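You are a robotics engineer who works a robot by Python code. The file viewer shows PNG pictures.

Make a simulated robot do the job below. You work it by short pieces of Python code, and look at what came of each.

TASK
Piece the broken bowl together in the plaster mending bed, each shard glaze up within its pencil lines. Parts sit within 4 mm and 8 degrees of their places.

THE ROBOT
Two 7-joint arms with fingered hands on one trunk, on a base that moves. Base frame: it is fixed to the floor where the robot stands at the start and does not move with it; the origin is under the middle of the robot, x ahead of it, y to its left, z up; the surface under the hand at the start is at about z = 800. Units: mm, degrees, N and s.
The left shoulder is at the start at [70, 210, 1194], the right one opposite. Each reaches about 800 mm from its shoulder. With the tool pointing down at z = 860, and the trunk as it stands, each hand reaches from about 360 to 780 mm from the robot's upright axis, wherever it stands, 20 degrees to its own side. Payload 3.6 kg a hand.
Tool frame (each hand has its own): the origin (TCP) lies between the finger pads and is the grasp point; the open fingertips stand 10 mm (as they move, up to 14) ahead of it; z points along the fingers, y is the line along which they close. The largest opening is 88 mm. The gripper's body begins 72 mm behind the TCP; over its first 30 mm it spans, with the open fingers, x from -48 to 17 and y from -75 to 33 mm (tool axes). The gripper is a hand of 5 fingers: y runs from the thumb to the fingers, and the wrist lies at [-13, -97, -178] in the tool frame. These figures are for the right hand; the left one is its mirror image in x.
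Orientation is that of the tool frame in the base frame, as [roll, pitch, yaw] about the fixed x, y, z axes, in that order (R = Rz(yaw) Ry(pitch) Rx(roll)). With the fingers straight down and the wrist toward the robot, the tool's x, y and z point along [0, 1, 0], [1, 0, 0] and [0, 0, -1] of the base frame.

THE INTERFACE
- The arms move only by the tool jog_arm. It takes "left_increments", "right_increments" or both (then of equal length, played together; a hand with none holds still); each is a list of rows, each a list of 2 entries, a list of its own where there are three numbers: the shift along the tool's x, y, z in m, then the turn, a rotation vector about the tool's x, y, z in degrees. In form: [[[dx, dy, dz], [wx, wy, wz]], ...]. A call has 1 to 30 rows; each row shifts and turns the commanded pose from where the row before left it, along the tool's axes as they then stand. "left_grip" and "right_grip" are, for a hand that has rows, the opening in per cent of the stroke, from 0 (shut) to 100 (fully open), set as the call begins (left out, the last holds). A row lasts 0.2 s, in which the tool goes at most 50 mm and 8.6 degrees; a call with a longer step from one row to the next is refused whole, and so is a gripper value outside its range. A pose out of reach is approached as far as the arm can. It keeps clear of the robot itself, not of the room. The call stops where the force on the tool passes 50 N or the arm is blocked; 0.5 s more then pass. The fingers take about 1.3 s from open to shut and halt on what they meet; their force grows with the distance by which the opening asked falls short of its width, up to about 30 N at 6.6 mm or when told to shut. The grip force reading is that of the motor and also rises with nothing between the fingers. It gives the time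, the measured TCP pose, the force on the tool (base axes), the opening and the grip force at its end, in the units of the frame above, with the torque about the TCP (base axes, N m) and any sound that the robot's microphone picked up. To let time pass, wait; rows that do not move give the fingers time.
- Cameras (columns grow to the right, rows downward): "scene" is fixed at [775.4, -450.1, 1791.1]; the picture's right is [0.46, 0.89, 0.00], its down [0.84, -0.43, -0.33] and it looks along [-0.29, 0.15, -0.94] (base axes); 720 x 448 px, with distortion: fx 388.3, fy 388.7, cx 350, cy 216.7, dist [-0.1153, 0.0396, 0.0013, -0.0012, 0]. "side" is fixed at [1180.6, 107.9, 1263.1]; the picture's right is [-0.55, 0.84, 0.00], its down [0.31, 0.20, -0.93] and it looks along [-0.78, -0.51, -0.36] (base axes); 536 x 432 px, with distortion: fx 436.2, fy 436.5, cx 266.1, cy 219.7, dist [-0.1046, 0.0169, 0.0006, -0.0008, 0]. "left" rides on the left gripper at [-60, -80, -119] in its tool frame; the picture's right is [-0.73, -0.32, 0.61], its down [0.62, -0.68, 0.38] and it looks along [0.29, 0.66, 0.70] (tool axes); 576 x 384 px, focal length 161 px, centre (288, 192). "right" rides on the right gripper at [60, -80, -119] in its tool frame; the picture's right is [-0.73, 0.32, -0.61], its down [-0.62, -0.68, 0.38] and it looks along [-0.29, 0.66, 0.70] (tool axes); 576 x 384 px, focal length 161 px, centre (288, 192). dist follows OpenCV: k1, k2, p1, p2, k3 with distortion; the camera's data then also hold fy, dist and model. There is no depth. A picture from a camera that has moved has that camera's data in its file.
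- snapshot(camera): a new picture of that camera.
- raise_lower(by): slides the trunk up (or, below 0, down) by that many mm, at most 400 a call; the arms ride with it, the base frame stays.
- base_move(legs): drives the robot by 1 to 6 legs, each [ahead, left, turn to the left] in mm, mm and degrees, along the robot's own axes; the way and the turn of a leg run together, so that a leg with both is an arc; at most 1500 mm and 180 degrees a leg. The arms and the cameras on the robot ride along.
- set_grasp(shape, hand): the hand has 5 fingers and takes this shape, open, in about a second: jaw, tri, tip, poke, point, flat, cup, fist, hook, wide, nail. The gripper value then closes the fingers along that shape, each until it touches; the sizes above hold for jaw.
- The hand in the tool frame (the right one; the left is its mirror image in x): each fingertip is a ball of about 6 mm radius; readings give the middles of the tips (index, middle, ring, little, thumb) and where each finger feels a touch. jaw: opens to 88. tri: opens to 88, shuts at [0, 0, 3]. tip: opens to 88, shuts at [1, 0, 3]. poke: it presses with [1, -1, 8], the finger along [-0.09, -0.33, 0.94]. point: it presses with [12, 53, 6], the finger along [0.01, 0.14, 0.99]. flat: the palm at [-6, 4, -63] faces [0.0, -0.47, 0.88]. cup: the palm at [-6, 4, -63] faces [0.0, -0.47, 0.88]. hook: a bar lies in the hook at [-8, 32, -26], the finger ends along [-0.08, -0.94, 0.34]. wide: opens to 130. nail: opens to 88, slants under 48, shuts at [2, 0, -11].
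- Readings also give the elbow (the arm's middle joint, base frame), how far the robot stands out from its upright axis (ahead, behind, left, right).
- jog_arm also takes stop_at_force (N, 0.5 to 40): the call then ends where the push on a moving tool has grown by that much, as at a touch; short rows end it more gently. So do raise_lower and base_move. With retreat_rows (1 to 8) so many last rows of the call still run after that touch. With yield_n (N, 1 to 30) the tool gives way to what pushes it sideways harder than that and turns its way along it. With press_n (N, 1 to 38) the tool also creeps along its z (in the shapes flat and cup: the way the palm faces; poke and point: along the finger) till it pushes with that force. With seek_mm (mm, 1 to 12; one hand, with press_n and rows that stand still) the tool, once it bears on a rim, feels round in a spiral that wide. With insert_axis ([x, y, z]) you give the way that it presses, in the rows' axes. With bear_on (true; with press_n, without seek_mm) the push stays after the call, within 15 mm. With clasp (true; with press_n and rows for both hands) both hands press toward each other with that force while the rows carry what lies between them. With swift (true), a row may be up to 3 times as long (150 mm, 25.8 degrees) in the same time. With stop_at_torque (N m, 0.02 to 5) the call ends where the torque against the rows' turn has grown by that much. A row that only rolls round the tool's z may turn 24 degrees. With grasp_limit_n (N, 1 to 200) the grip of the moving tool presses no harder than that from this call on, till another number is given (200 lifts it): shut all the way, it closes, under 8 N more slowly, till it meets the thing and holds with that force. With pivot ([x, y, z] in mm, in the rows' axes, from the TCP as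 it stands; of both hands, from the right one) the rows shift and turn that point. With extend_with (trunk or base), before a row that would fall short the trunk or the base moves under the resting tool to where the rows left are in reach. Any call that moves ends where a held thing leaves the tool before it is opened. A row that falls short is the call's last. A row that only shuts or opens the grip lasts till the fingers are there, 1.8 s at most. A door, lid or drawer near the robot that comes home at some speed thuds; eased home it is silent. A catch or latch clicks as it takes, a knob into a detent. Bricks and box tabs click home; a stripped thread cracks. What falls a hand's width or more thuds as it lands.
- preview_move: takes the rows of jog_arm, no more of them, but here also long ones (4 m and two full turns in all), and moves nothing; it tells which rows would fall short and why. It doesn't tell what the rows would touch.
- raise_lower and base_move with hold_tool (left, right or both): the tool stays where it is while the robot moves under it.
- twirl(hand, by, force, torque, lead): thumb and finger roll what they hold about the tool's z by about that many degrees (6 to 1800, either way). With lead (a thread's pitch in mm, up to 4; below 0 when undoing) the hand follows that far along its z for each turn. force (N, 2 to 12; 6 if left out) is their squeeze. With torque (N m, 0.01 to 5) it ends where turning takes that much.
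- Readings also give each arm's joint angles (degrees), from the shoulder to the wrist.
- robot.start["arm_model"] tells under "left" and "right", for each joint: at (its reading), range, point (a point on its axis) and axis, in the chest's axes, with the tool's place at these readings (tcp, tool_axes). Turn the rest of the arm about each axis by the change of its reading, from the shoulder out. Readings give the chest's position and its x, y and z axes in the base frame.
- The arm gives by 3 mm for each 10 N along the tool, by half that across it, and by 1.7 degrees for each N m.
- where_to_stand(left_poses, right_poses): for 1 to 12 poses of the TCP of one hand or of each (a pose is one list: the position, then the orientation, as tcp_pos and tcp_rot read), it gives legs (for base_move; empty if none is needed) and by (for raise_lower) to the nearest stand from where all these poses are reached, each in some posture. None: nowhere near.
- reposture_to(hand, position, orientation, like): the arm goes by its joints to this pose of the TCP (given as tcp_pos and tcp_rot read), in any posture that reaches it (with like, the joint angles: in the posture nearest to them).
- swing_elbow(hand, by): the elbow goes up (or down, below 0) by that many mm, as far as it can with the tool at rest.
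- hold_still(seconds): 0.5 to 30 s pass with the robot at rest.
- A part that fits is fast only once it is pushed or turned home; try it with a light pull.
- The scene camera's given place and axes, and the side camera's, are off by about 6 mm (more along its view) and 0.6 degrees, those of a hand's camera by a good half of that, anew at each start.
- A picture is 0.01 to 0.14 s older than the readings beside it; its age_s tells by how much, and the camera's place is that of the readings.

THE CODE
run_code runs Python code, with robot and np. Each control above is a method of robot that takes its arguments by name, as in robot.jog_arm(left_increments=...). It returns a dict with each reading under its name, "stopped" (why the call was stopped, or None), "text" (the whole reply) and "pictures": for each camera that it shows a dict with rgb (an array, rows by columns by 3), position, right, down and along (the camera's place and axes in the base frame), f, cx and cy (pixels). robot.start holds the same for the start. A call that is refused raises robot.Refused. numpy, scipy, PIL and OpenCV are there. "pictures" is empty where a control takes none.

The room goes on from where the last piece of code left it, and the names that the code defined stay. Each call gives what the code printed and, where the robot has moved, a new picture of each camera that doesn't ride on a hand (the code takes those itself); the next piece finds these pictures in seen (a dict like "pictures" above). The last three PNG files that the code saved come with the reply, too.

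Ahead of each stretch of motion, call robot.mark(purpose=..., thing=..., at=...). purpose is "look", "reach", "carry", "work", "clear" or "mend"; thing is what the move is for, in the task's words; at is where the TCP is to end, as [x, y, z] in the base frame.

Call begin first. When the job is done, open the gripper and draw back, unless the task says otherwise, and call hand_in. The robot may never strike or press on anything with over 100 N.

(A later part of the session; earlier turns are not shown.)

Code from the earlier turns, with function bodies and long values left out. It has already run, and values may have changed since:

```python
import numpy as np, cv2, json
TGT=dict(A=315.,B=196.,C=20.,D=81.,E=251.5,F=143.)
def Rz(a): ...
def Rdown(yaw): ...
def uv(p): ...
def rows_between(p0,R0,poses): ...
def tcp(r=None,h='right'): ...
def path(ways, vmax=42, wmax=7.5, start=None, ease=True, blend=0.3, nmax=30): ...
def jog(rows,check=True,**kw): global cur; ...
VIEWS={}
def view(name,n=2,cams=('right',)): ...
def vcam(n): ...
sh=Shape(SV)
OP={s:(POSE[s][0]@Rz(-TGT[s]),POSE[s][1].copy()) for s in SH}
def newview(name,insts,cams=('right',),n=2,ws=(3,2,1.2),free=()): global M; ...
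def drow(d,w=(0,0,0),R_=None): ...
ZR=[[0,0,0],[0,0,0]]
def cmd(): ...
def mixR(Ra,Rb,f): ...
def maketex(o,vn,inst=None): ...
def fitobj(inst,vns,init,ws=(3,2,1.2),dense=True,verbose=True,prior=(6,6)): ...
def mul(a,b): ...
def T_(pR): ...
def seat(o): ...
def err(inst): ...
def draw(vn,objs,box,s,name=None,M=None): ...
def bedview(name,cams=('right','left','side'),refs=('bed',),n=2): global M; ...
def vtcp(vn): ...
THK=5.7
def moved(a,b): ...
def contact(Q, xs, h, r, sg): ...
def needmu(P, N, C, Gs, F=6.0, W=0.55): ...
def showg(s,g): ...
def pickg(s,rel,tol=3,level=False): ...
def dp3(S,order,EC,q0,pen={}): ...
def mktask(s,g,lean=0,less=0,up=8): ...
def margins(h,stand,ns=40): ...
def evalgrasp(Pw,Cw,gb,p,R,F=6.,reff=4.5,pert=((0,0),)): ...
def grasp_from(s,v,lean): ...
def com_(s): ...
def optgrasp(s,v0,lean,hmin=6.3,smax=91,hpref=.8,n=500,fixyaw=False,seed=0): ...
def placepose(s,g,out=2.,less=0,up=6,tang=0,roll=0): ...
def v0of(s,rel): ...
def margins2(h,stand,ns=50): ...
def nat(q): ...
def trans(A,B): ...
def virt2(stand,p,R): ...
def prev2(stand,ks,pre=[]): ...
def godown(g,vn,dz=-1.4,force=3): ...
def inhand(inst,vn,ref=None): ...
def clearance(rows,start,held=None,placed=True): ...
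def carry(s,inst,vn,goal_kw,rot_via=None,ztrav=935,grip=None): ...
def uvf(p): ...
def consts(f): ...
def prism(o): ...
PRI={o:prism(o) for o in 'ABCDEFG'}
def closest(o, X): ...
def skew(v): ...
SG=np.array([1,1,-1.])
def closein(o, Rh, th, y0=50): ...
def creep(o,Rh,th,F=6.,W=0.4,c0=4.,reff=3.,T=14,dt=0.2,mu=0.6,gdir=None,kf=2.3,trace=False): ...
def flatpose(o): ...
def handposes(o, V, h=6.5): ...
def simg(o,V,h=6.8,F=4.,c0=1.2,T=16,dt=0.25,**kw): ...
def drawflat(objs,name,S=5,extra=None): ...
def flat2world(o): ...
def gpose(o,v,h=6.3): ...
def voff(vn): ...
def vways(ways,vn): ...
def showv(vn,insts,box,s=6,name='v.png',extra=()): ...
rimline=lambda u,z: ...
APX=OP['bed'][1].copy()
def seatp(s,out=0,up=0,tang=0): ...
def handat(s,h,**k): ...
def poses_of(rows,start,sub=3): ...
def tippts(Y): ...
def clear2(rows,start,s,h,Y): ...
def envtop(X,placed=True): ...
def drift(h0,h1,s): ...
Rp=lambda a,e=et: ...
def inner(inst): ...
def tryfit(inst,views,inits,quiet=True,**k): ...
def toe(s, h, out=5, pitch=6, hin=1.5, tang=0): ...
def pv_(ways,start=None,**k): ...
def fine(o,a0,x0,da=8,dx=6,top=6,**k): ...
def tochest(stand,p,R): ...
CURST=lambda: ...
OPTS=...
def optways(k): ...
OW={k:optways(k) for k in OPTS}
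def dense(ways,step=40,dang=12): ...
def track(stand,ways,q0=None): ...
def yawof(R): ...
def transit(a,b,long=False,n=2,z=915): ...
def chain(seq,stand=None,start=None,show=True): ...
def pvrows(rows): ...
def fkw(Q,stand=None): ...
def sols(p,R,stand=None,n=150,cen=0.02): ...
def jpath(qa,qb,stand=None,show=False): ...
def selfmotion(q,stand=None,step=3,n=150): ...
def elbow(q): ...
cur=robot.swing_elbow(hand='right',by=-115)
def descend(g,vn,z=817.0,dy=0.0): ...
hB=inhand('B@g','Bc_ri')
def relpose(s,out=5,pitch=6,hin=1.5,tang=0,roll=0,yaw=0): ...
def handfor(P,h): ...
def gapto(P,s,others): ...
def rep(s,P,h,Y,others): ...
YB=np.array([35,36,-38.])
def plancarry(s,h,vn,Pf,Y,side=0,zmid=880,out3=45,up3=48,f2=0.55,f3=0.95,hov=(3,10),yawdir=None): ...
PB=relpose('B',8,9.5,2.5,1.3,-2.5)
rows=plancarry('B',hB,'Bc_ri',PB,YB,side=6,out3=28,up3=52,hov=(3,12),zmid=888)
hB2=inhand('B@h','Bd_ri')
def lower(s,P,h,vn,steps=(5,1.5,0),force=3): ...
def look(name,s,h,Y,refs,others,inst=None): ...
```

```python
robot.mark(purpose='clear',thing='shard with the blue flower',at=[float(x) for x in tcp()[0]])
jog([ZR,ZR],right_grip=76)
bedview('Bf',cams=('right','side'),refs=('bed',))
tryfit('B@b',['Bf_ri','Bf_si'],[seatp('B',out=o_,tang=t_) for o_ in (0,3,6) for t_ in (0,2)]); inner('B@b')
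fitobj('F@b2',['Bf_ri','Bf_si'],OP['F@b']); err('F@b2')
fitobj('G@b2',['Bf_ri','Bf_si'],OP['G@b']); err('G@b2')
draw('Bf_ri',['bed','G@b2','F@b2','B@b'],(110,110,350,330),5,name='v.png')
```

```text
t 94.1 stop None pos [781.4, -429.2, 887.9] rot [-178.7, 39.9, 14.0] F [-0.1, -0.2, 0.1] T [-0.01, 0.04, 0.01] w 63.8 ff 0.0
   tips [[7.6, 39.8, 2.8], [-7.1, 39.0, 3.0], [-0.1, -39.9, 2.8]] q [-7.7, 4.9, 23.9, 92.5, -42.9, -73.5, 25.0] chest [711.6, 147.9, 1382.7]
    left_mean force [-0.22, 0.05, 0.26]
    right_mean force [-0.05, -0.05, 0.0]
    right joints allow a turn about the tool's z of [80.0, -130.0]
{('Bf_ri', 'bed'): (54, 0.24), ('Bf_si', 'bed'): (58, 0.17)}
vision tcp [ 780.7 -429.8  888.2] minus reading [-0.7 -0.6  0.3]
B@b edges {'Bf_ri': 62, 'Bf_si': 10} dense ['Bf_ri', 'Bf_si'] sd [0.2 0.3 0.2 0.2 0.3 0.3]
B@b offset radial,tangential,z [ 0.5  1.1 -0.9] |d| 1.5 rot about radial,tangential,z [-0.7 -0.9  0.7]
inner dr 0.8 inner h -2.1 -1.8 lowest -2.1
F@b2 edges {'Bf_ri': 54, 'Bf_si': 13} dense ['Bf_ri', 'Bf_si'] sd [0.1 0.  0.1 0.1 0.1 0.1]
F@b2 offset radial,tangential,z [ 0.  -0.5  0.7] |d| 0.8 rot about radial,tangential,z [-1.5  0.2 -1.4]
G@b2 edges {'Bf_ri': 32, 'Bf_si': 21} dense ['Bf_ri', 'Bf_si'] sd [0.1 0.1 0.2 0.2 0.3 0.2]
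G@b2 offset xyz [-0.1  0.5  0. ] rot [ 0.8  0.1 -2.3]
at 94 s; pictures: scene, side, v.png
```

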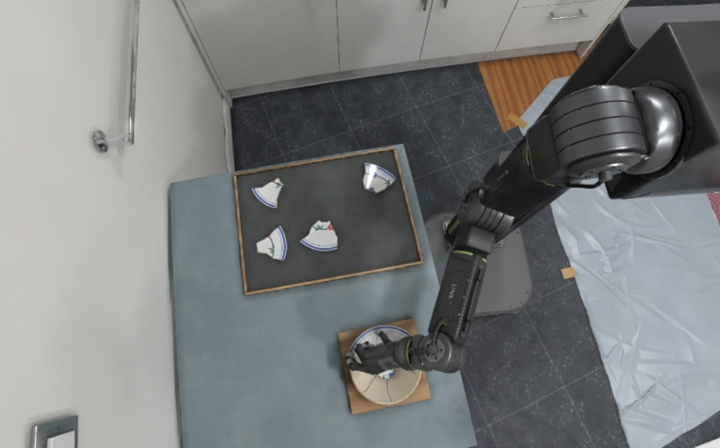

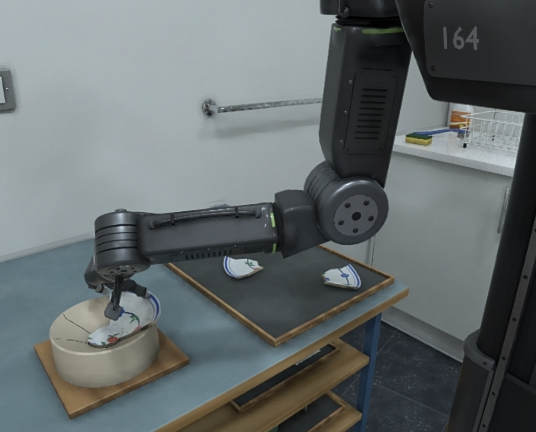

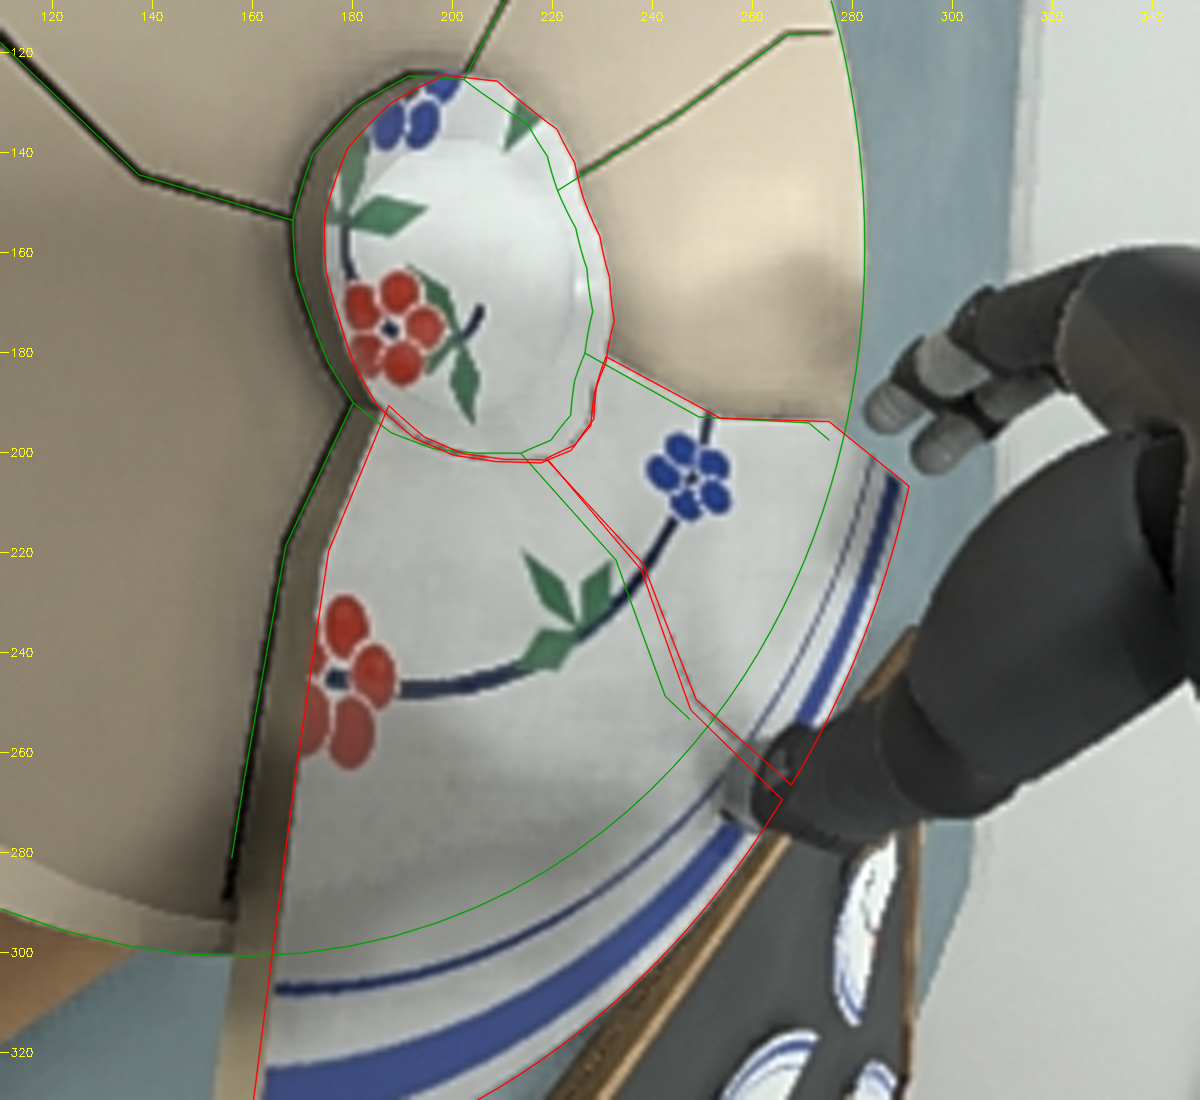

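```python
PLACED=['G','F','B']; OP['G@b']=OP['G@b2']
OP['B@b']=seatp('B',out=0.3,tang=0.9); OP['F@b']=seatp('F',out=0.1,tang=0.3)
fine('E',-100,0,da=10,dx=8,top=12)
for k in ['E-','E+','D110','A-112','A-90','C+','C-','D-60','A60','A120','A100']:
    chain([(k,0)])
```

```text
E [-96.  -5.] tl 24.0 mu0 0.35 mu6 0.27 span 87 H [4.8 5.  5.4] shift6 [0.8 1.9 1. ] turn6 [-0.1 -2.6  1.3]
E [-98.   1.] tl 24.0 mu0 0.40 mu6 0.35 span 92 H [7.3 4.9 5. ] shift6 [1.4 2.3 0.9] turn6 [-0.   0.5  1. ]
E [-98.   2.] tl 24.0 mu0 0.40 mu6 0.34 span 93 H [7.4 4.9 5. ] shift6 [1.4 2.3 0.8] turn6 [-0.1  1.1  0.9]
E [-100.    1.] tl 24.0 mu0 0.40 mu6 0.37 span 92 H [7.1 4.9 5. ] shift6 [1.4 2.6 0.9] turn6 [ 0.1 -0.   1.2]
E [-100.    2.] tl 24.0 mu0 0.40 mu6 0.37 span 93 H [7.2 4.9 4.9] shift6 [1.4 2.6 0.9] turn6 [0.  0.5 1.1]
E [-100.    0.] tl 24.0 mu0 0.40 mu6 0.38 span 90 H [6.8 5.  5. ] shift6 [1.4 2.7 0.9] turn6 [ 0.1 -0.5  1.3]
E [-98.   0.] tl 24.0 mu0 0.42 mu6 0.36 span 91 H [7.  4.9 5.1] shift6 [1.4 2.3 0.9] turn6 [ 0.  -0.1  1. ]
E [-100.    3.] tl 24.0 mu0 0.40 mu6 0.36 span 94 H [7.4 4.9 4.9] shift6 [1.5 2.6 0.9] turn6 [-0.   1.1  1.1]
E [-98.  -3.] tl 24.0 mu0 0.39 mu6 0.30 span 88 H [4.8 5.  5.2] shift6 [0.8 2.2 0.9] turn6 [-0.1 -1.9  1.6]
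E [-96.   0.] tl 24.0 mu0 0.44 mu6 0.35 span 92 H [7.4 4.9 5.2] shift6 [1.3 2.  0.8] turn6 [-0.1  0.5  0.8]
E [-98.  -1.] tl 24.0 mu0 0.43 mu6 0.36 span 90 H [6.9 4.9 5.1] shift6 [1.3 2.4 0.9] turn6 [ 0.1 -0.5  1.1]
E [-96.   1.] tl 24.0 mu0 0.43 mu6 0.34 span 93 H [7.5 4.9 5.1] shift6 [1.4 2.  0.8] turn6 [-0.1  1.   0.7]
[('E-', 0)] every row is in reach
[('E+', 0)] ['E+:pick'] row 5: joint 6 at its end (1 is at the shoulder); short by 24.0 mm and 0.0 degrees; anothe
[('D110', 0)] every row is in reach
[('A-112', 0)] ['A-112:pick'] row 5: the arm is stretched; short by 11.0 mm and 0.0 degrees; another posture of the arm 
[('A-90', 0)] every row is in reach
[('C+', 0)] ['C+:hov'] row 4: the arm would meet the robot's body; short by 26.0 mm and 4.0 degrees; another post
[('C-', 0)] every row is in reach
[('D-60', 0)] ['D-60:hov', 'D-60:pick', 'D-60:mid'] row 4: the arm is stretched; short by 58.0 mm and 14.0 degrees; another posture of the arm
[('A60', 0)] ['A60:hov', 'A60:pick', 'A60:mid'] row 4: the arm is stretched; short by 100.0 mm and 15.0 degrees; another posture of the ar
[('A120', 0)] ['A120:hov', 'A120:pick', 'A120:mid'] row 4: joint 6 at its end (1 is at the shoulder); short by 163.0 mm and 43.0 degrees; anot
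[('A100', 0)] ['A100:hov', 'A100:pick', 'A100:mid'] row 4: joint 6 at its end (1 is at the shoulder); short by 137.0 mm and 31.0 degrees; anot
at 94 s; pictures: scene, side
```

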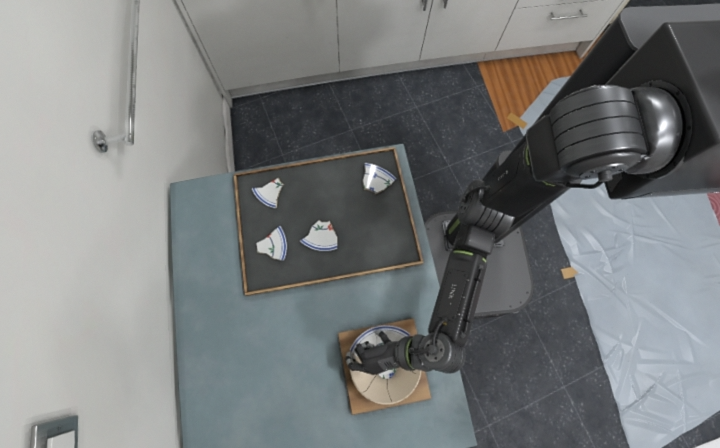

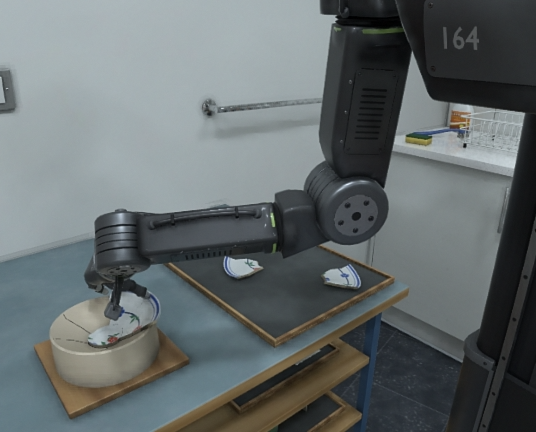

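```python
OPTS['E-']=('E',[-97,-3,0,0]); OW['E-']=optways('E-')
chain([('C-',0),('E-',0)]); chain([('C-',0),('E-',0),('D110',0)]); chain([('E-',0),('C-',0)]); chain([('E-',0),('C-',1)]); chain([('E-',0),('D110',0),('A-90',0)]); chain([('C-',0),('D110',0),('E-',0)])
qa=np.array(cur['right_joint angles'])
T_w,d=transit(cmd(),OW['C-'][0]); w,mg,qs,qe=track(CURST(),[cmd()]+T_w+OW['C-'][:2],q0=qa); print(w,mg,qe)
w,mg,qs,qe2=track(CURST(),OW['C-'][1:],q0=qe[0]); print(w,mg,qe2)
for P in (OW['C-'][1],OW['C-'][3],OW['C-'][-1]):
    S_=sols(*P,n=120); comps=[]
    for q in S_:
        if any(np.abs(c-q).max(1).min()<6 for c in comps): continue
        comps.append(selfmotion(q))
    print('--')
    for c in comps: print('   ',c[0].round(),'->',c[-1].round(),len(c),'elbow',elbow(c[0]).round(),elbow(c[-1]).round())
```

```text
[('C-', 0), ('E-', 0)] every row is in reach
[('C-', 0), ('E-', 0), ('D110', 0)] every row is in reach
[('E-', 0), ('C-', 0)] ['C-:hov', 'C-:pick', 'C-:mid', 'C-:over', 'C-:place'] row 12: joint 3, 6 at its end (1 is at the shoulder); short by 137.0 mm and 33.0 degrees; 
[('E-', 0), ('C-', 1)] every row is in reach
[('E-', 0), ('D110', 0), ('A-90', 0)] every row is in reach
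[('C-', 0), ('D110', 0), ('E-', 0)] every row is in reach
[734.4] [0.] [[-58.8  19.5  37.3  55.7 -74.7  73.6  24.7]]
[4.4] [0.] [[   4.9  -11.2   66.4   89.4 -139.3   57.5  160.3]]
--
    [170. 124.  44.  56.  81.  77. -31.] -> [120. 127. 147.  56.  10.  55.  -8.] 48 elbow [ 550. -273. 1201.] [ 453. -223. 1264.]
    [  -6.   53. -146.   56.   87.   80.  -32.] -> [-54.  15.  49.  56. -88.  80.  26.] 100 elbow [ 560. -270. 1190.] [ 447.  -74. 1197.]
    [170. 124.  44.  56. -99. -77. 149.] -> [ 122.  126.  142.   56. -164.  -55.  170.] 45 elbow [ 549. -273. 1201.] [ 458. -230. 1262.]
    [  -6.   53. -146.   56.  -92.  -80.  148.] -> [ -58.   55.  -39.   56. -163.  -55.  169.] 49 elbow [ 560. -270. 1190.] [ 459. -231. 1262.]
    [ -66.   41.   -4.   56.  158.  -56. -172.] -> [ -54.   15.   49.   56.   92.  -81. -154.] 33 elbow [ 429. -175. 1262.] [ 448.  -74. 1196.]
--
    [169.  94.  90.  92.  73.  58.  14.] -> [119.  97. 145.  92.  66.  53.  16.] 26 elbow [ 565. -346. 1332.] [ 540. -334. 1336.]
    [  40.   82. -146.   92.   80.   64.   12.] -> [-65.  82. -29.  92.  65.  51.  17.] 54 elbow [ 590. -355. 1325.] [ 535. -331. 1336.]
    [-66.  32.  28.  92. 135. -40. -89.] -> [-37.   3.  62.  92.  85. -80. -72.] 30 elbow [ 421. -143. 1256.] [ 520.  -41. 1130.]
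    [-66.  32.  27.  92. -44.  40.  91.] -> [-36.   2.  63.  92. -96.  81. 108.] 31 elbow [ 421. -145. 1258.] [ 523.  -40. 1128.]
    [ 169.   95.   91.   92. -107.  -58. -166.] -> [ 119.   98.  146.   92. -114.  -52. -164.] 26 elbow [ 564. -346. 1332.] [ 540. -333. 1335.]
    [  39.   83. -145.   92. -100.  -64. -168.] -> [ -66.   81.  -28.   92. -115.  -51. -163.] 54 elbow [ 590. -355. 1325.] [ 535. -330. 1336.]
--
    [-19.  62. -31.  89. -46. -23. 172.] -> [ 64.   8. 147.  89.  -7. -79. -87.] 139 elbow [ 564. -303. 1227.] [ 908. -227. 1230.]
    [  63.   63. -146.   89.  135.   51.   36.] -> [-28.  46.  -6.  89. 164.  13. -57.] 75 elbow [ 704. -365. 1294.] [ 538. -244. 1181.]
    [ -28.   38.    3.   89. -164.   13.  -99.] -> [ -17.    7.   35.   89. -130.   36. -171.] 34 elbow [ 538. -210. 1157.] [ 612.  -95. 1087.]
    [  63.   64. -145.   89.  -45.  -51. -145.] -> [  -2.   69.  -56.   89.  -50.  -31. -172.] 40 elbow [ 702. -365. 1294.] [ 593. -331. 1252.]
    [  -6.   -5.   52.   89. -134.   48.  172.] -> [  43.  -10.  116.   89. -164.   77.  123.] 36 elbow [ 681.  -63. 1075.] [ 888. -121. 1150.]
    [170. 113. 135.  89. 131.  27.   2.] -> [162. 117. 147.  89. 133.  23.  -6.] 7 elbow [ 581. -321. 1243.] [ 566. -306. 1230.]
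at 94 s; pictures: scene, side
```

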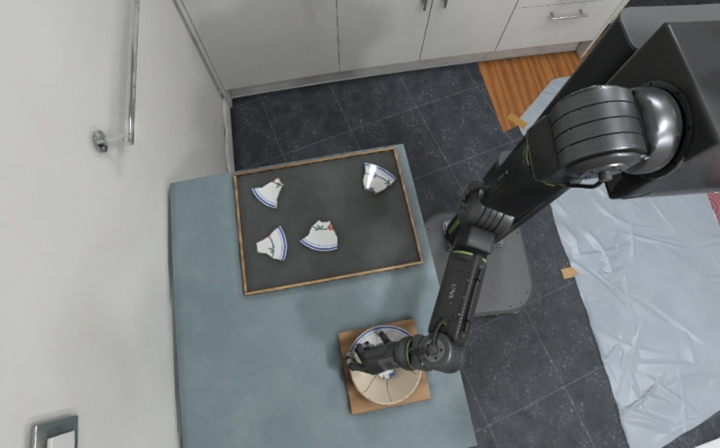

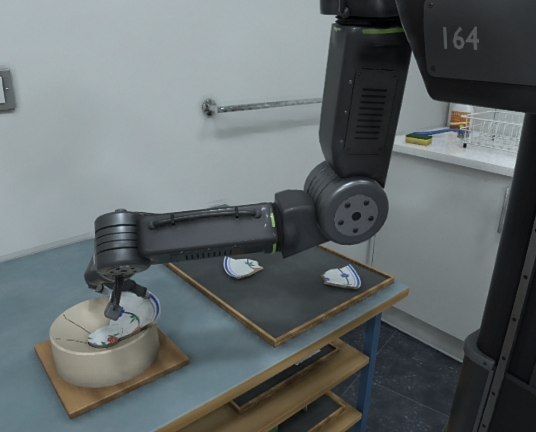

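```python
OPTS['C-']=('C',[-93,-3,0,0]); OW['C-']=optways('C-'); gC=gpose(*OPTS['C-'])
def plantransit(g,tail,z1=930,z2=895,f=(0.4,0.8),long=False,rise=32,tf=2.0,hov=15,show=True,via=None):
    p,R=cmd(); ph=g['p']+[0,0,hov]; y1=yawof(R); d=(yawof(g['R'])-y1+180)%360-180
    if long: d-=360*np.sign(d)
    T1=Rdown(y1).T@R; T2=Rdown(yawof(g['R'])).T@g['R']; via=np.zeros(2) if via is None else np.array(via)
    W=[(p+[0,0,rise],R)]+[(np.r_[(p+(ph-p)*a)[:2]+via,z_],Rdown(y1+d*b)@mixR(T1,T2,min(1,tf*a))) for a,b,z_ in ((0.33,f[0],z1),(0.7,f[1],z2))]+[(ph+[0,0,22],g['R']),(ph,g['R'])]
    rows=path(W,start=cmd(),vmax=46,wmax=8.3,blend=0.45)
    t=pvrows((rows+rows_between(ph,g['R'],tail))[:30])
    if show:
        st=cur['right_fingertips']; HP=np.vstack([tippts(np.array([49,49,-49.])),tippts(np.array([st[0][1],st[1][1],st[4][1]])),[[-21,-6,-41],[-36,-7,-47],[-48,0,-72],[-48,33,-72],[75,-80,-105],[60,-95,-105]]])
        cl=[((HP@R_.T+p_)[:,2]-envtop(HP@R_.T+p_)).min() for p_,R_ in poses_of(rows,cmd(),2)]
        print(len(rows),'rows',t[:160],'\n clearance',np.array(cl).reshape(-1,2).min(1))
    return rows,t
for f in [(0.3,0.7),(0.4,0.8),(0.5,0.9)]:
    rows,t=plantransit(gC,OW['C-'][1:],f=f)
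```

```text
16 rows every row is in reach 
 clearance [  6.9  19.5  23.7  95.9  98.7 105.1 102.3  95.9  89.8  84.1  78.3  70.1  60.   49.9  35.2  14.8]
17 rows every row is in reach 
 clearance [  5.4  19.4  22.5  23.8  95.8  98.2 100.7 105.4  99.3  93.4  87.8  82.4  76.2  64.6  51.8  33.7  14.8]
18 rows every row is in reach 
 clearance [  5.6  20.9  23.8  23.2  24.   95.9  98.1 100.6 106.2 100.2  94.2  88.5  83.1  76.7  64.9  52.   33.8  14.8]
at 94 s; pictures: scene, side
```

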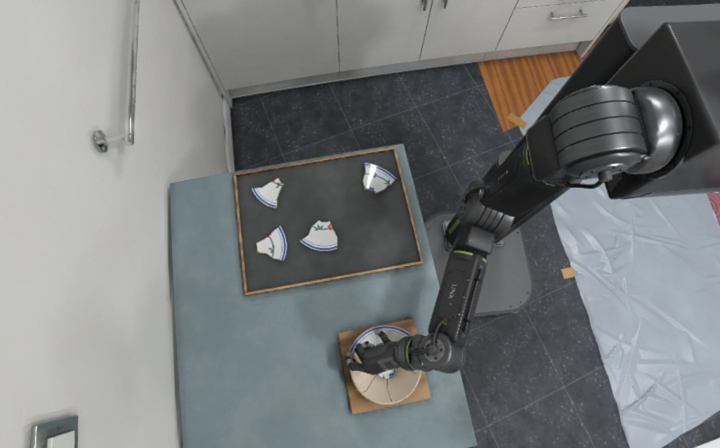

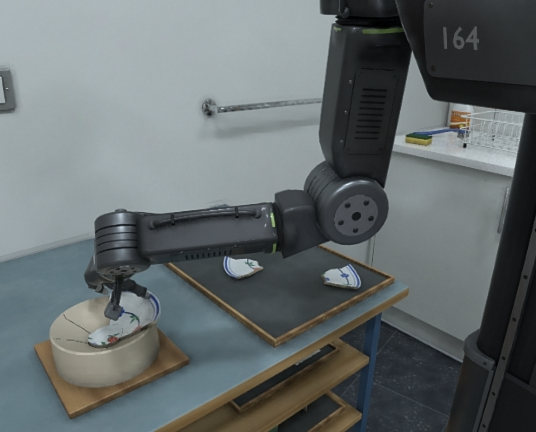

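```python
rows,t=plantransit(gC,OW['C-'][1:],f=(0.35,0.75),hov=24,z1=935,rise=36)
robot.mark(purpose='reach',thing='large shard with leaves',at=[float(x) for x in gC['p']])
jog(rows)
newview('Ca',['C','E','A','D'],cams=('right',))
showv('Ca_ri',['C'],(170,130,350,290),s=6)
bedview('Cs',cams=('side','scene'),refs=('bed',),n=3)
for o in 'GFB':
    fitobj(o+'@s',['Cs_si','Cs_sc'],OP[o+'@b']); err(o+'@s')
```

```text
16 rows every row is in reach 
 clearance [  6.3  22.1  26.5  99.3 101.8 104.8 110.7 103.5  96.3  89.4  82.9  76.   67.1  57.7  43.5  23.8]
t 97.9 stop None pos [414.4, -196.4, 843.2] rot [179.9, 0.3, 122.4] F [0.3, 0.7, 0.9] T [0.0, 0.01, 0.0] w 63.7 ff 0.2
   tips [[7.6, 39.8, 2.8], [-7.1, 39.0, 3.0], [-0.1, -39.9, 2.8]] q [-62.5, 16.1, 43.0, 64.1, 101.9, -76.4, -151.2] chest [709.2, 148.5, 1381.2]
    right joints allow a turn about the tool's z of [120.0, -60.0]
{('Ca_ri', 'C'): (65, 0.16), ('Ca_ri', 'E'): (22, 0.21)}
vision tcp [ 415.3 -197.8  842.6] [179.9   0.2 122.4] vs reading [ 0.9 -1.4 -0.6]
{('Cs_si', 'bed'): (70, 0.16), ('Cs_sc', 'bed'): (87, 0.15)}
G@s edges {'Cs_si': 21, 'Cs_sc': 20} dense ['Cs_si', 'Cs_sc'] sd [0.2 0.1 0.2 0.4 0.7 0.8]
G@s offset xyz [-0.3  0.5  0.1] rot [ 0.8 -0.6 -1.6]
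F@s edges {'Cs_si': 27, 'Cs_sc': 19} dense ['Cs_si', 'Cs_sc'] sd [0.2 0.2 0.2 0.4 0.4 0.3]
F@s offset radial,tangential,z [-0.   2.1  0.2] |d| 2.1 rot about radial,tangential,z [-0.1 -1.8  1.7]
B@s edges {'Cs_si': 42, 'Cs_sc': 25} dense ['Cs_si', 'Cs_sc'] sd [0.1 0.2 0.1 0.4 0.5 0.5]
B@s offset radial,tangential,z [-0.5  0.6 -0. ] |d| 0.8 rot about radial,tangential,z [-0.4 -1.3  1.3]
at 98 s; pictures: scene, side, v.png
```

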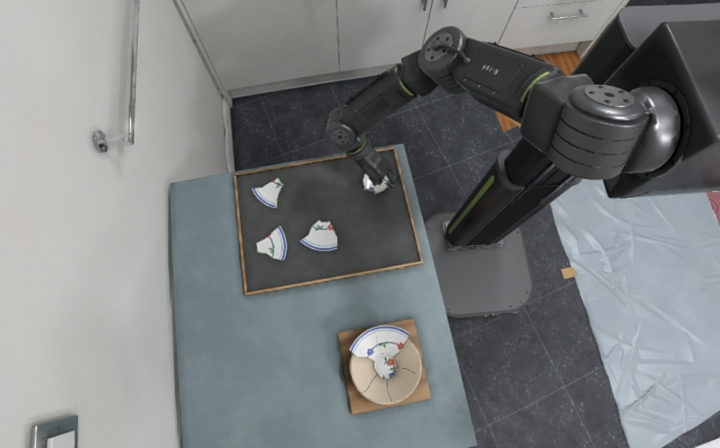

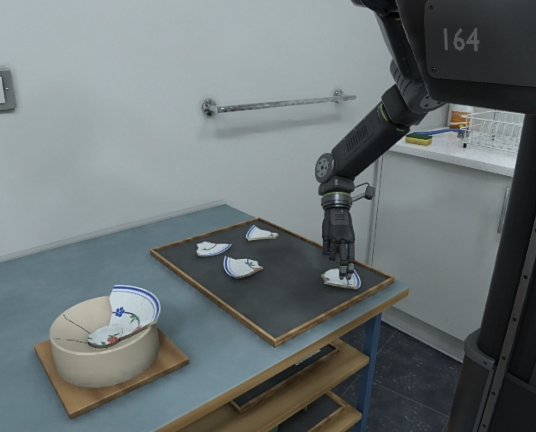

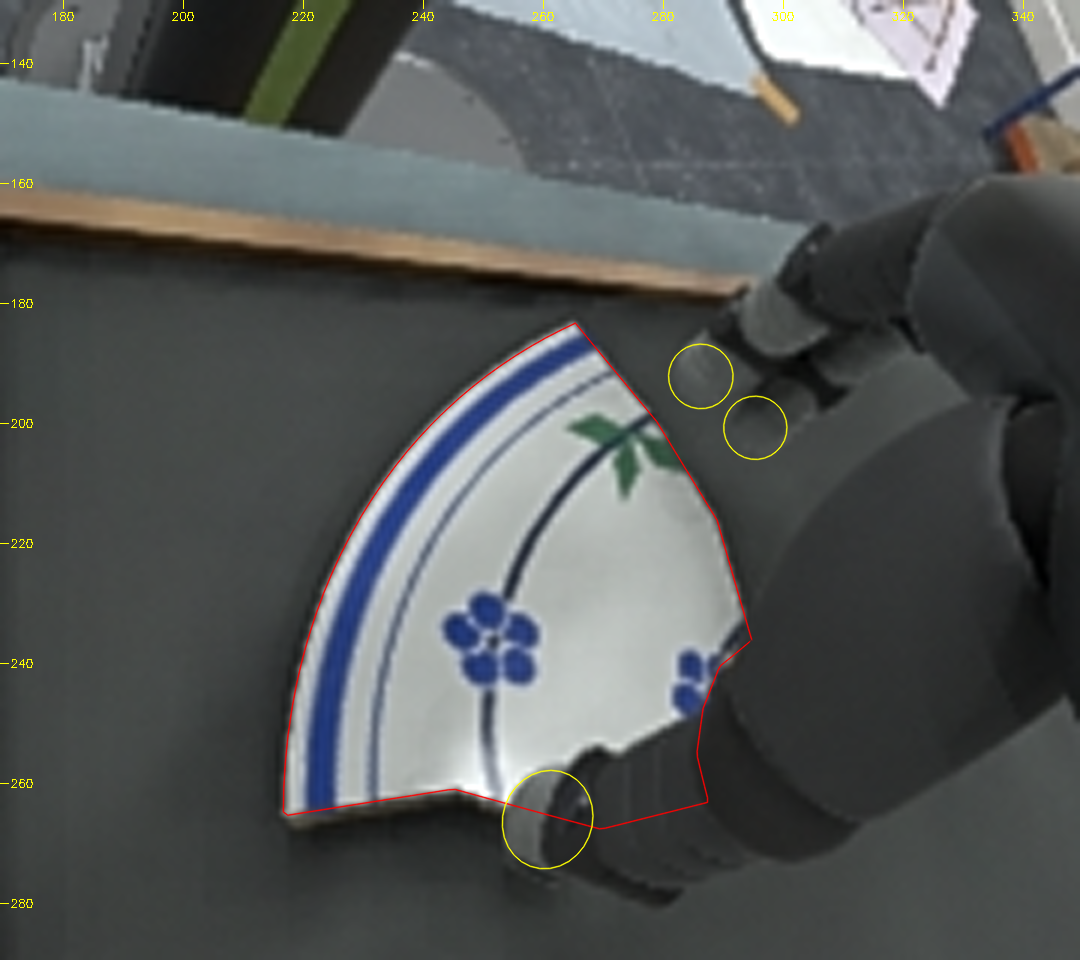

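```python
maketex('C','Ca_ri')
def descend(g,vn,z=817.0,dy=0.0,zs=(11,6,2,0),**k):
    P=g['p']+dy*g['R'][:,1]
    ways=[(np.r_[P[:2],z+a],g['R']) for a in zs]
    jog(rows_between(*cmd(),vways(ways,vn)),stop_at_force=2.5,**k)
robot.mark(purpose='reach',thing='shard with blue flower and leaves',at=[float(x) for x in gC['p']])
descend(gC,'Ca_ri',z=816.9,zs=(21,16,11,6,2,0),right_grip=100)
newview('Cb',['C','E'],cams=('right',)); print(gC['p'],gC['Y'])
```

```text
t 99.5 stop None pos [415.7, -194.7, 816.9] rot [179.9, 0.1, 122.4] F [-0.1, -1.0, -2.0] T [-0.02, 0.0, 0.0] w 79.5 ff 0.1
   tips [[6.6, 49.1, 1.7], [-7.0, 48.7, 3.0], [-0.6, -50.1, 0.8]] q [-57.6, 17.4, 41.4, 56.4, 100.7, -75.9, -154.8] chest [709.1, 148.6, 1381.2]
    right joints allow a turn about the tool's z of [130.0, -50.0]
{('Cb_ri', 'C'): (58, 0.07), ('Cb_ri', 'E'): (12, 0.12)}
vision tcp [ 415.4 -195.7  816.6] [180.   -0.  122.5] vs reading [-0.3 -1.  -0.3]
[ 416.  -195.9  818. ] [ 46.1  41.4 -43.7]
at 100 s; pictures: scene, side
```

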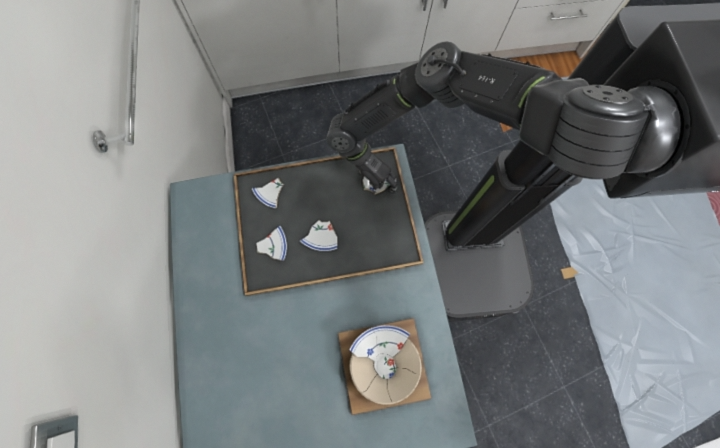

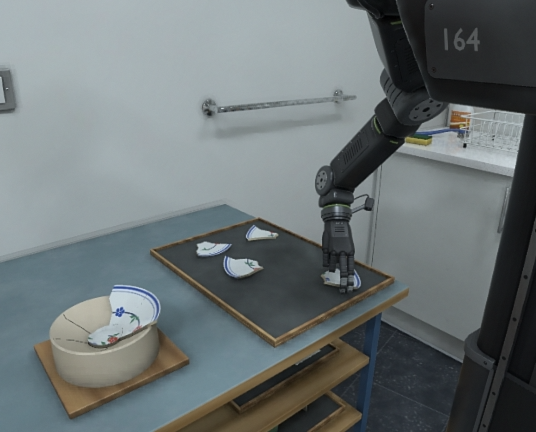

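```python
jog([ZR]*2,right_grip=0,grasp_limit_n=3)
view('Cc',cams=('right',))
def camlike(new,old):
    # the hand has not moved: take over the fitted camera of the earlier picture
    return None
print([k for k in VIEWS['Cb_ri'].keys()], VIEWS['Cb_ri']['d'], VIEWS['Cc_ri'].get('d'), VIEWS['Cb_ri']['position'],VIEWS['Cc_ri']['position'])
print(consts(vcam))
```

```text
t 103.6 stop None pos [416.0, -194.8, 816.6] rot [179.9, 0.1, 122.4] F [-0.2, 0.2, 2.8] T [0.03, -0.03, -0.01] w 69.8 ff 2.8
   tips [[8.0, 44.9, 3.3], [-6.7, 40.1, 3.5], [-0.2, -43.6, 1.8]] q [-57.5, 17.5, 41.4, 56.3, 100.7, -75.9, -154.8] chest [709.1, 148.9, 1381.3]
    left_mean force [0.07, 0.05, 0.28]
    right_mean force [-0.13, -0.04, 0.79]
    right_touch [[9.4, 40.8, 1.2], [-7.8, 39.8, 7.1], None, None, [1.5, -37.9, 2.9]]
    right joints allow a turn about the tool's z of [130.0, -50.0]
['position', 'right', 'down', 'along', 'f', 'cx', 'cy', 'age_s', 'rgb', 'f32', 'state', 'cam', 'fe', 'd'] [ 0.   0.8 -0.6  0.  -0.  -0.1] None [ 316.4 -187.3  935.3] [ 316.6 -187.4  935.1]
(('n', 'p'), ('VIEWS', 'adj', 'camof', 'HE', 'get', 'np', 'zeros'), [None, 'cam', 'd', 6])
at 104 s; pictures: scene, side
```

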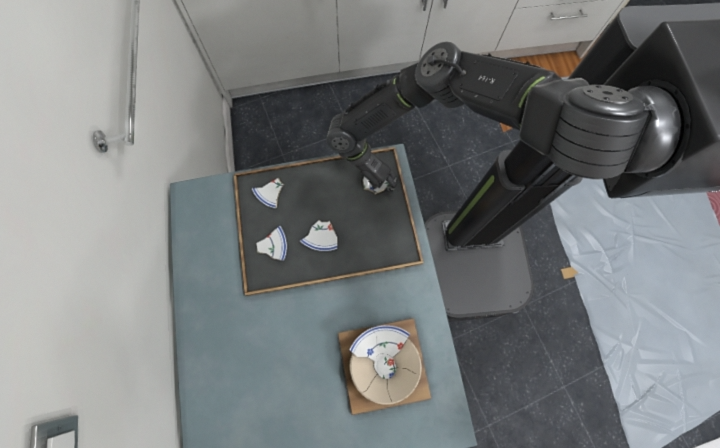

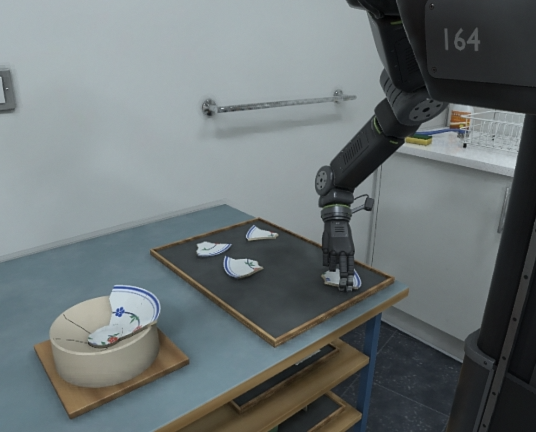

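```python
VIEWS['Cc_ri']['d']=VIEWS['Cb_ri']['d'].copy()
fitobj('C@g',['Cc_ri'],OP['C']); moved('C','C@g')
hC=inhand('C@g','Cc_ri'); print(hC[0]@com_('C')+hC[1])
showv('Cc_ri',['C@g'],(170,130,350,290),s=5)
YC=np.array([45,40.3,-43.6])
for out,pitch,roll,hin in [(5,4,0,2),(5,6,0,2),(5,7,0,2),(5,8,0,2),(5,7,2,2)]:
    print(out,pitch,roll,hin,end=': '); rep('C',relpose('C',out,pitch,hin,0,roll),hC,YC,'G')
```

```text
C@g edges {'Cc_ri': 60} dense ['Cc_ri'] sd [0.1 0.  0.2 0.2 0.2 0.1]
moved (tool axes) [ 0.9 -0.4 -0.3] turn [-0.   0.2 -0.3]
[ 3.6 -2.   2.7]
5 4 0 2: tips [-0.7 -8.  -3.8] open [-0.7 -8.4 -4.5] low 2.1 inner h 2.1..2.5 com [ 3.2 -0.   7.3] gaps {'G': 4.0}
5 6 0 2: tips [ 0.4 -6.9 -2.6] open [ 0.4 -7.6 -3.1] low 2.0 inner h 2.0..2.5 com [2.3 0.  8.4] gaps {'G': 4.0}
5 7 0 2: tips [ 0.9 -6.4 -2. ] open [ 0.9 -7.2 -2.4] low 2.0 inner h 2.0..2.5 com [1.8 0.  9. ] gaps {'G': 4.0}
5 8 0 2: tips [ 1.4 -5.9 -1.4] open [ 1.4 -6.8 -1.7] low 1.9 inner h 1.9..2.5 com [1.3 0.  9.5] gaps {'G': 4.0}
5 7 2 2: tips [-0.5 -8.1 -0.8] open [-0.6 -8.6 -0.8] low 1.5 inner h 1.5..3.2 com [ 1.8 -0.1  8.9] gaps {'G': 3.7}
at 104 s; pictures: v.png
```

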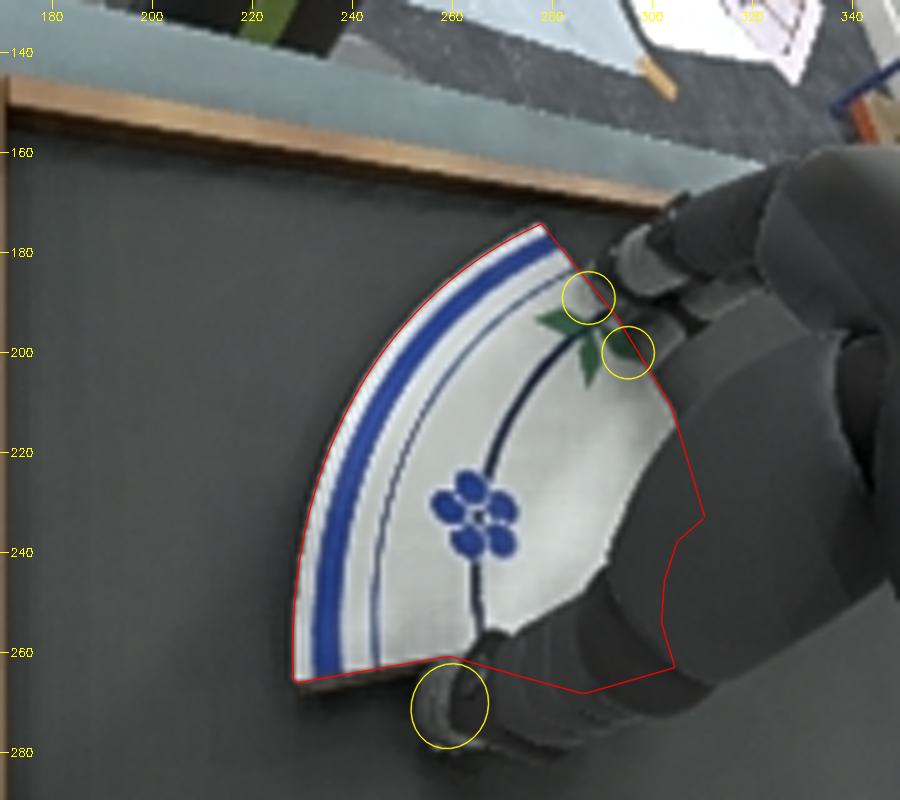

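```python
def relstats(s,P,h,Y):
    p,R=handfor(P,h); X=np.vstack([tippts(Y),tippts(Y+SG*3)])@R.T+p; tc=(X[:,2]-envtop(X)).min()
    B=(PRI[s][::4]-[0,0,THK])@P[0].T+P[1]; r=np.hypot(*(B-APX)[:,:2].T); hh=B[:,2]-APX[2]-np.minimum(r*sh.tn,45); r0=np.hypot(*PRI[s][::4,:2].T)
    c=Rz(TGT[s]).T@(P[0]@com_(s)+P[1]-(seat(s)[1]+com_(s)))
    return tc,hh[r<80].min(),hh[r0<30].max(),c
def bestrel(s,h,Y,tang=0,outs=(6,8,10,12),rolls=(-6,-4,-2,0,2,4),pitches=range(4,19,2),tmin=-2.0,cmin=3.0,top=6):
    L=[]
    for out in outs:
        for roll in rolls:
            for pitch in pitches:
                for hin in (1.5,2.5,3.5,4.5):
                    P=relpose(s,out,pitch,hin,tang,roll); tc,lo,hi,c=relstats(s,P,h,Y)
                    if tc>=tmin and lo>=0.8 and hi<=5.0 and c[0]>=cmin: L.append((c[2]-c[0]*sh.tn+0.3*abs(roll)+0.25*out+0.1*pitch,out,pitch,hin,roll,tc,lo,hi,c))
    L.sort(key=lambda x:x[0])
    for l in L[:top]: print('out,pitch,hin,roll',l[1:5],'tips %.1f low %.1f hi %.1f'%l[5:8],'com',l[8],'drop %.1f'%(l[8][2]-l[8][0]*sh.tn))
    return L
L=bestrel('C',hC,YC)
```

```text
out,pitch,hin,roll (12, 6, 2.5, -4) tips -1.0 low 1.7 hi 4.9 com [ 9.1  0.2 13.3] drop 7.8
out,pitch,hin,roll (10, 8, 2.5, -2) tips -1.9 low 2.1 hi 3.9 com [ 6.2  0.1 13.1] drop 9.4
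out,pitch,hin,roll (12, 8, 2.5, -2) tips -1.2 low 2.2 hi 4.1 com [ 8.2  0.1 14.3] drop 9.4
out,pitch,hin,roll (10, 8, 2.5, -4) tips -1.1 low 1.5 hi 4.6 com [ 6.1  0.2 13.2] drop 9.5
out,pitch,hin,roll (12, 8, 3.5, 0) tips -2.0 low 3.7 hi 4.4 com [ 8.3  0.  15.3] drop 10.2
out,pitch,hin,roll (10, 8, 3.5, -2) tips -0.9 low 3.1 hi 4.9 com [ 6.2  0.1 14.1] drop 10.4
at 104 s; pictures: none, as the robot has not moved
```

```python
PC=relpose('C',9.5,8.5,2.5,0,-3); rep('C',PC,hC,YC,'G')
def plancarry2(s,h,vn,Pf,Y,mids,hov=(3,12),vmax=46):
    pv,Rv=vtcp(vn); pf,Rf=handfor(Pf,h); Q=Rz(TGT[s]); pg=pf+hov[0]*Q[:,0]+[0,0,hov[1]]
    ways=[(pv+[0,0,22],Rv)]+[(np.array(p_,float),mixR(Rv,Rf,f_)) for p_,f_ in mids]+[(pg,Rf)]
    rows=path(vways(ways,vn),start=cmd(),vmax=vmax,wmax=8.3,blend=0.5); print(len(rows),'rows; hover',pg)
    clear2(rows,(pv,Rv),s,h,Y); print(pvrows(rows+[drow(pf-pg,R_=Rf)]))
    return rows
pf,Rf=handfor(PC,hC); print(pf, uv(pf), uv(APX))
rows=plancarry2('C',hC,'Cc_ri',PC,YC,[((620,-240,872),0.4),((800,-285,915),0.72),(pf+[2,28,48],0.95)])
```

```text
tips [ 6.9 -1.4 -0.5] open [63.  -1.3 -0.5] low 1.7 inner h 1.7..4.4 com [ 5.4  0.2 13.1] gaps {'G': 8.0}
[ 904.  -394.1  880.2] [615. 119.] [564. 151.]
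15 rows; hover [ 906.8 -393.1  892.2]
shard clearance [ 6.7 22.3 30.1 34.2 38.1 42.  46.8 53.5 61.  68.6  7.9 11.4 20.7 23.5 10.4]
tip clearance [ 4.2 19.2 26.7 31.  35.7 40.9 47.5 56.4 66.2 76.5 38.8 42.2 53.2 27.9  9.4]
every row is in reach
at 104 s; pictures: scene, side
```

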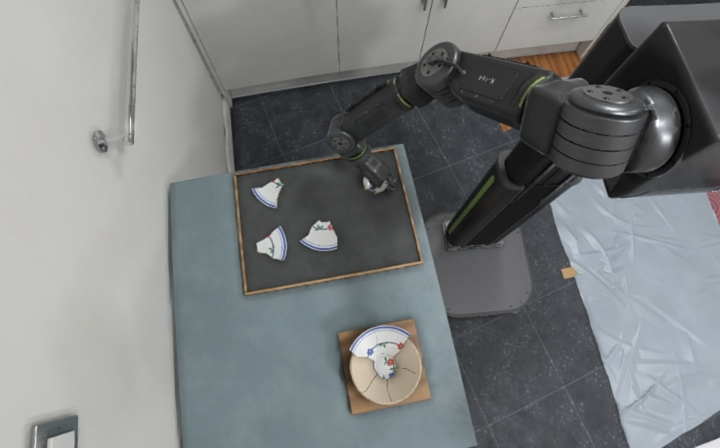

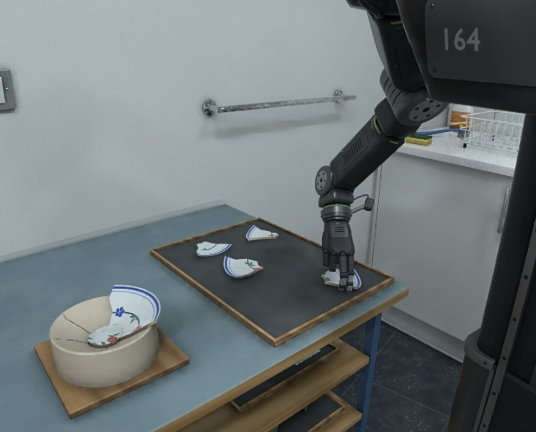

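```python
rows=plancarry2('C',hC,'Cc_ri',PC,YC,[((600,-265,885),0.38),((760,-325,942),0.68),(pf+[-14,14,58],0.94)])
robot.mark(purpose='carry',thing='shard with blue flower and leaves',at=[float(x) for x in pf])
pv,Rv=vtcp('Cc_ri')
Bm=(PRI['C'][::12]-[0,0,THK])@hC[0].T+hC[1]
cl=[((Bm@R_.T+p_)[:,2]-envtop(Bm@R_.T+p_)).min() for p_,R_ in poses_of(rows,(pv,Rv))]
if min(cl[6:-3])>17:
    jog(rows)
    hC2=look('Cd','C',hC,YC,('bed',),'G')
    draw('Cd_ri',['bed','G@b','F@b','C@Cd'],(170,130,410,330),5,name='v.png')
```

```text
15 rows; hover [ 906.8 -393.1  892.2]
shard clearance [ 6.9 23.8 34.7 41.6 48.4 55.4 64.1 75.  86.6 46.5 29.2 26.1 42.  32.7 10.4]
tip clearance [ 4.4 20.8 31.2 38.4 45.9 54.3 64.8 77.9 91.8 46.1 60.8 81.1 52.8 29.8  9.4]
every row is in reach
t 108.0 stop None pos [907.4, -392.3, 888.7] rot [178.1, -40.0, 15.5] F [0.2, 0.1, -0.7] T [0.03, 0.03, 0.02] w 72.5 ff 2.8
   tips [[7.4, 45.5, 4.8], [-7.1, 39.2, 3.2], [-1.6, -41.7, 3.5]] q [-21.4, 11.7, 26.8, 93.4, 42.0, -28.2, 25.5] chest [712.1, 148.1, 1382.4]
    right_touch [[9.4, 39.9, 1.9], [-5.8, 35.4, 4.7], None, None, [1.1, -36.6, 2.9]]
    right joints allow a turn about the tool's z of [70.0, -10.0]
{('Cd_ri', 'bed'): (26, 0.46), ('Cd_si', 'bed'): (33, 0.19)}
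vision tcp [ 909.3 -391.9  887.3] minus reading [ 1.9  0.4 -1.4]
C@Cd edges {'Cd_ri': 58, 'Cd_si': 7} dense ['Cd_ri', 'Cd_si'] sd [0.1 0.1 0.2 0.2 0.2 0.1]
drift [0.4 0.5 2.6] [-0.4  0.5 -0.4]
C@Cd offset radial,tangential,z [12.9 -0.3 18.4] |d| 22.5 rot about radial,tangential,z [-2.7 -8.6 -1.8]
tips [69.7  4.8  6.9] open [69.7  4.4 62.8] low 2.6 inner h 2.6..5.3 com [13.1 -0.4 18.4] gaps {'G': 16.2}
at 108 s; pictures: scene, side, v.png
```

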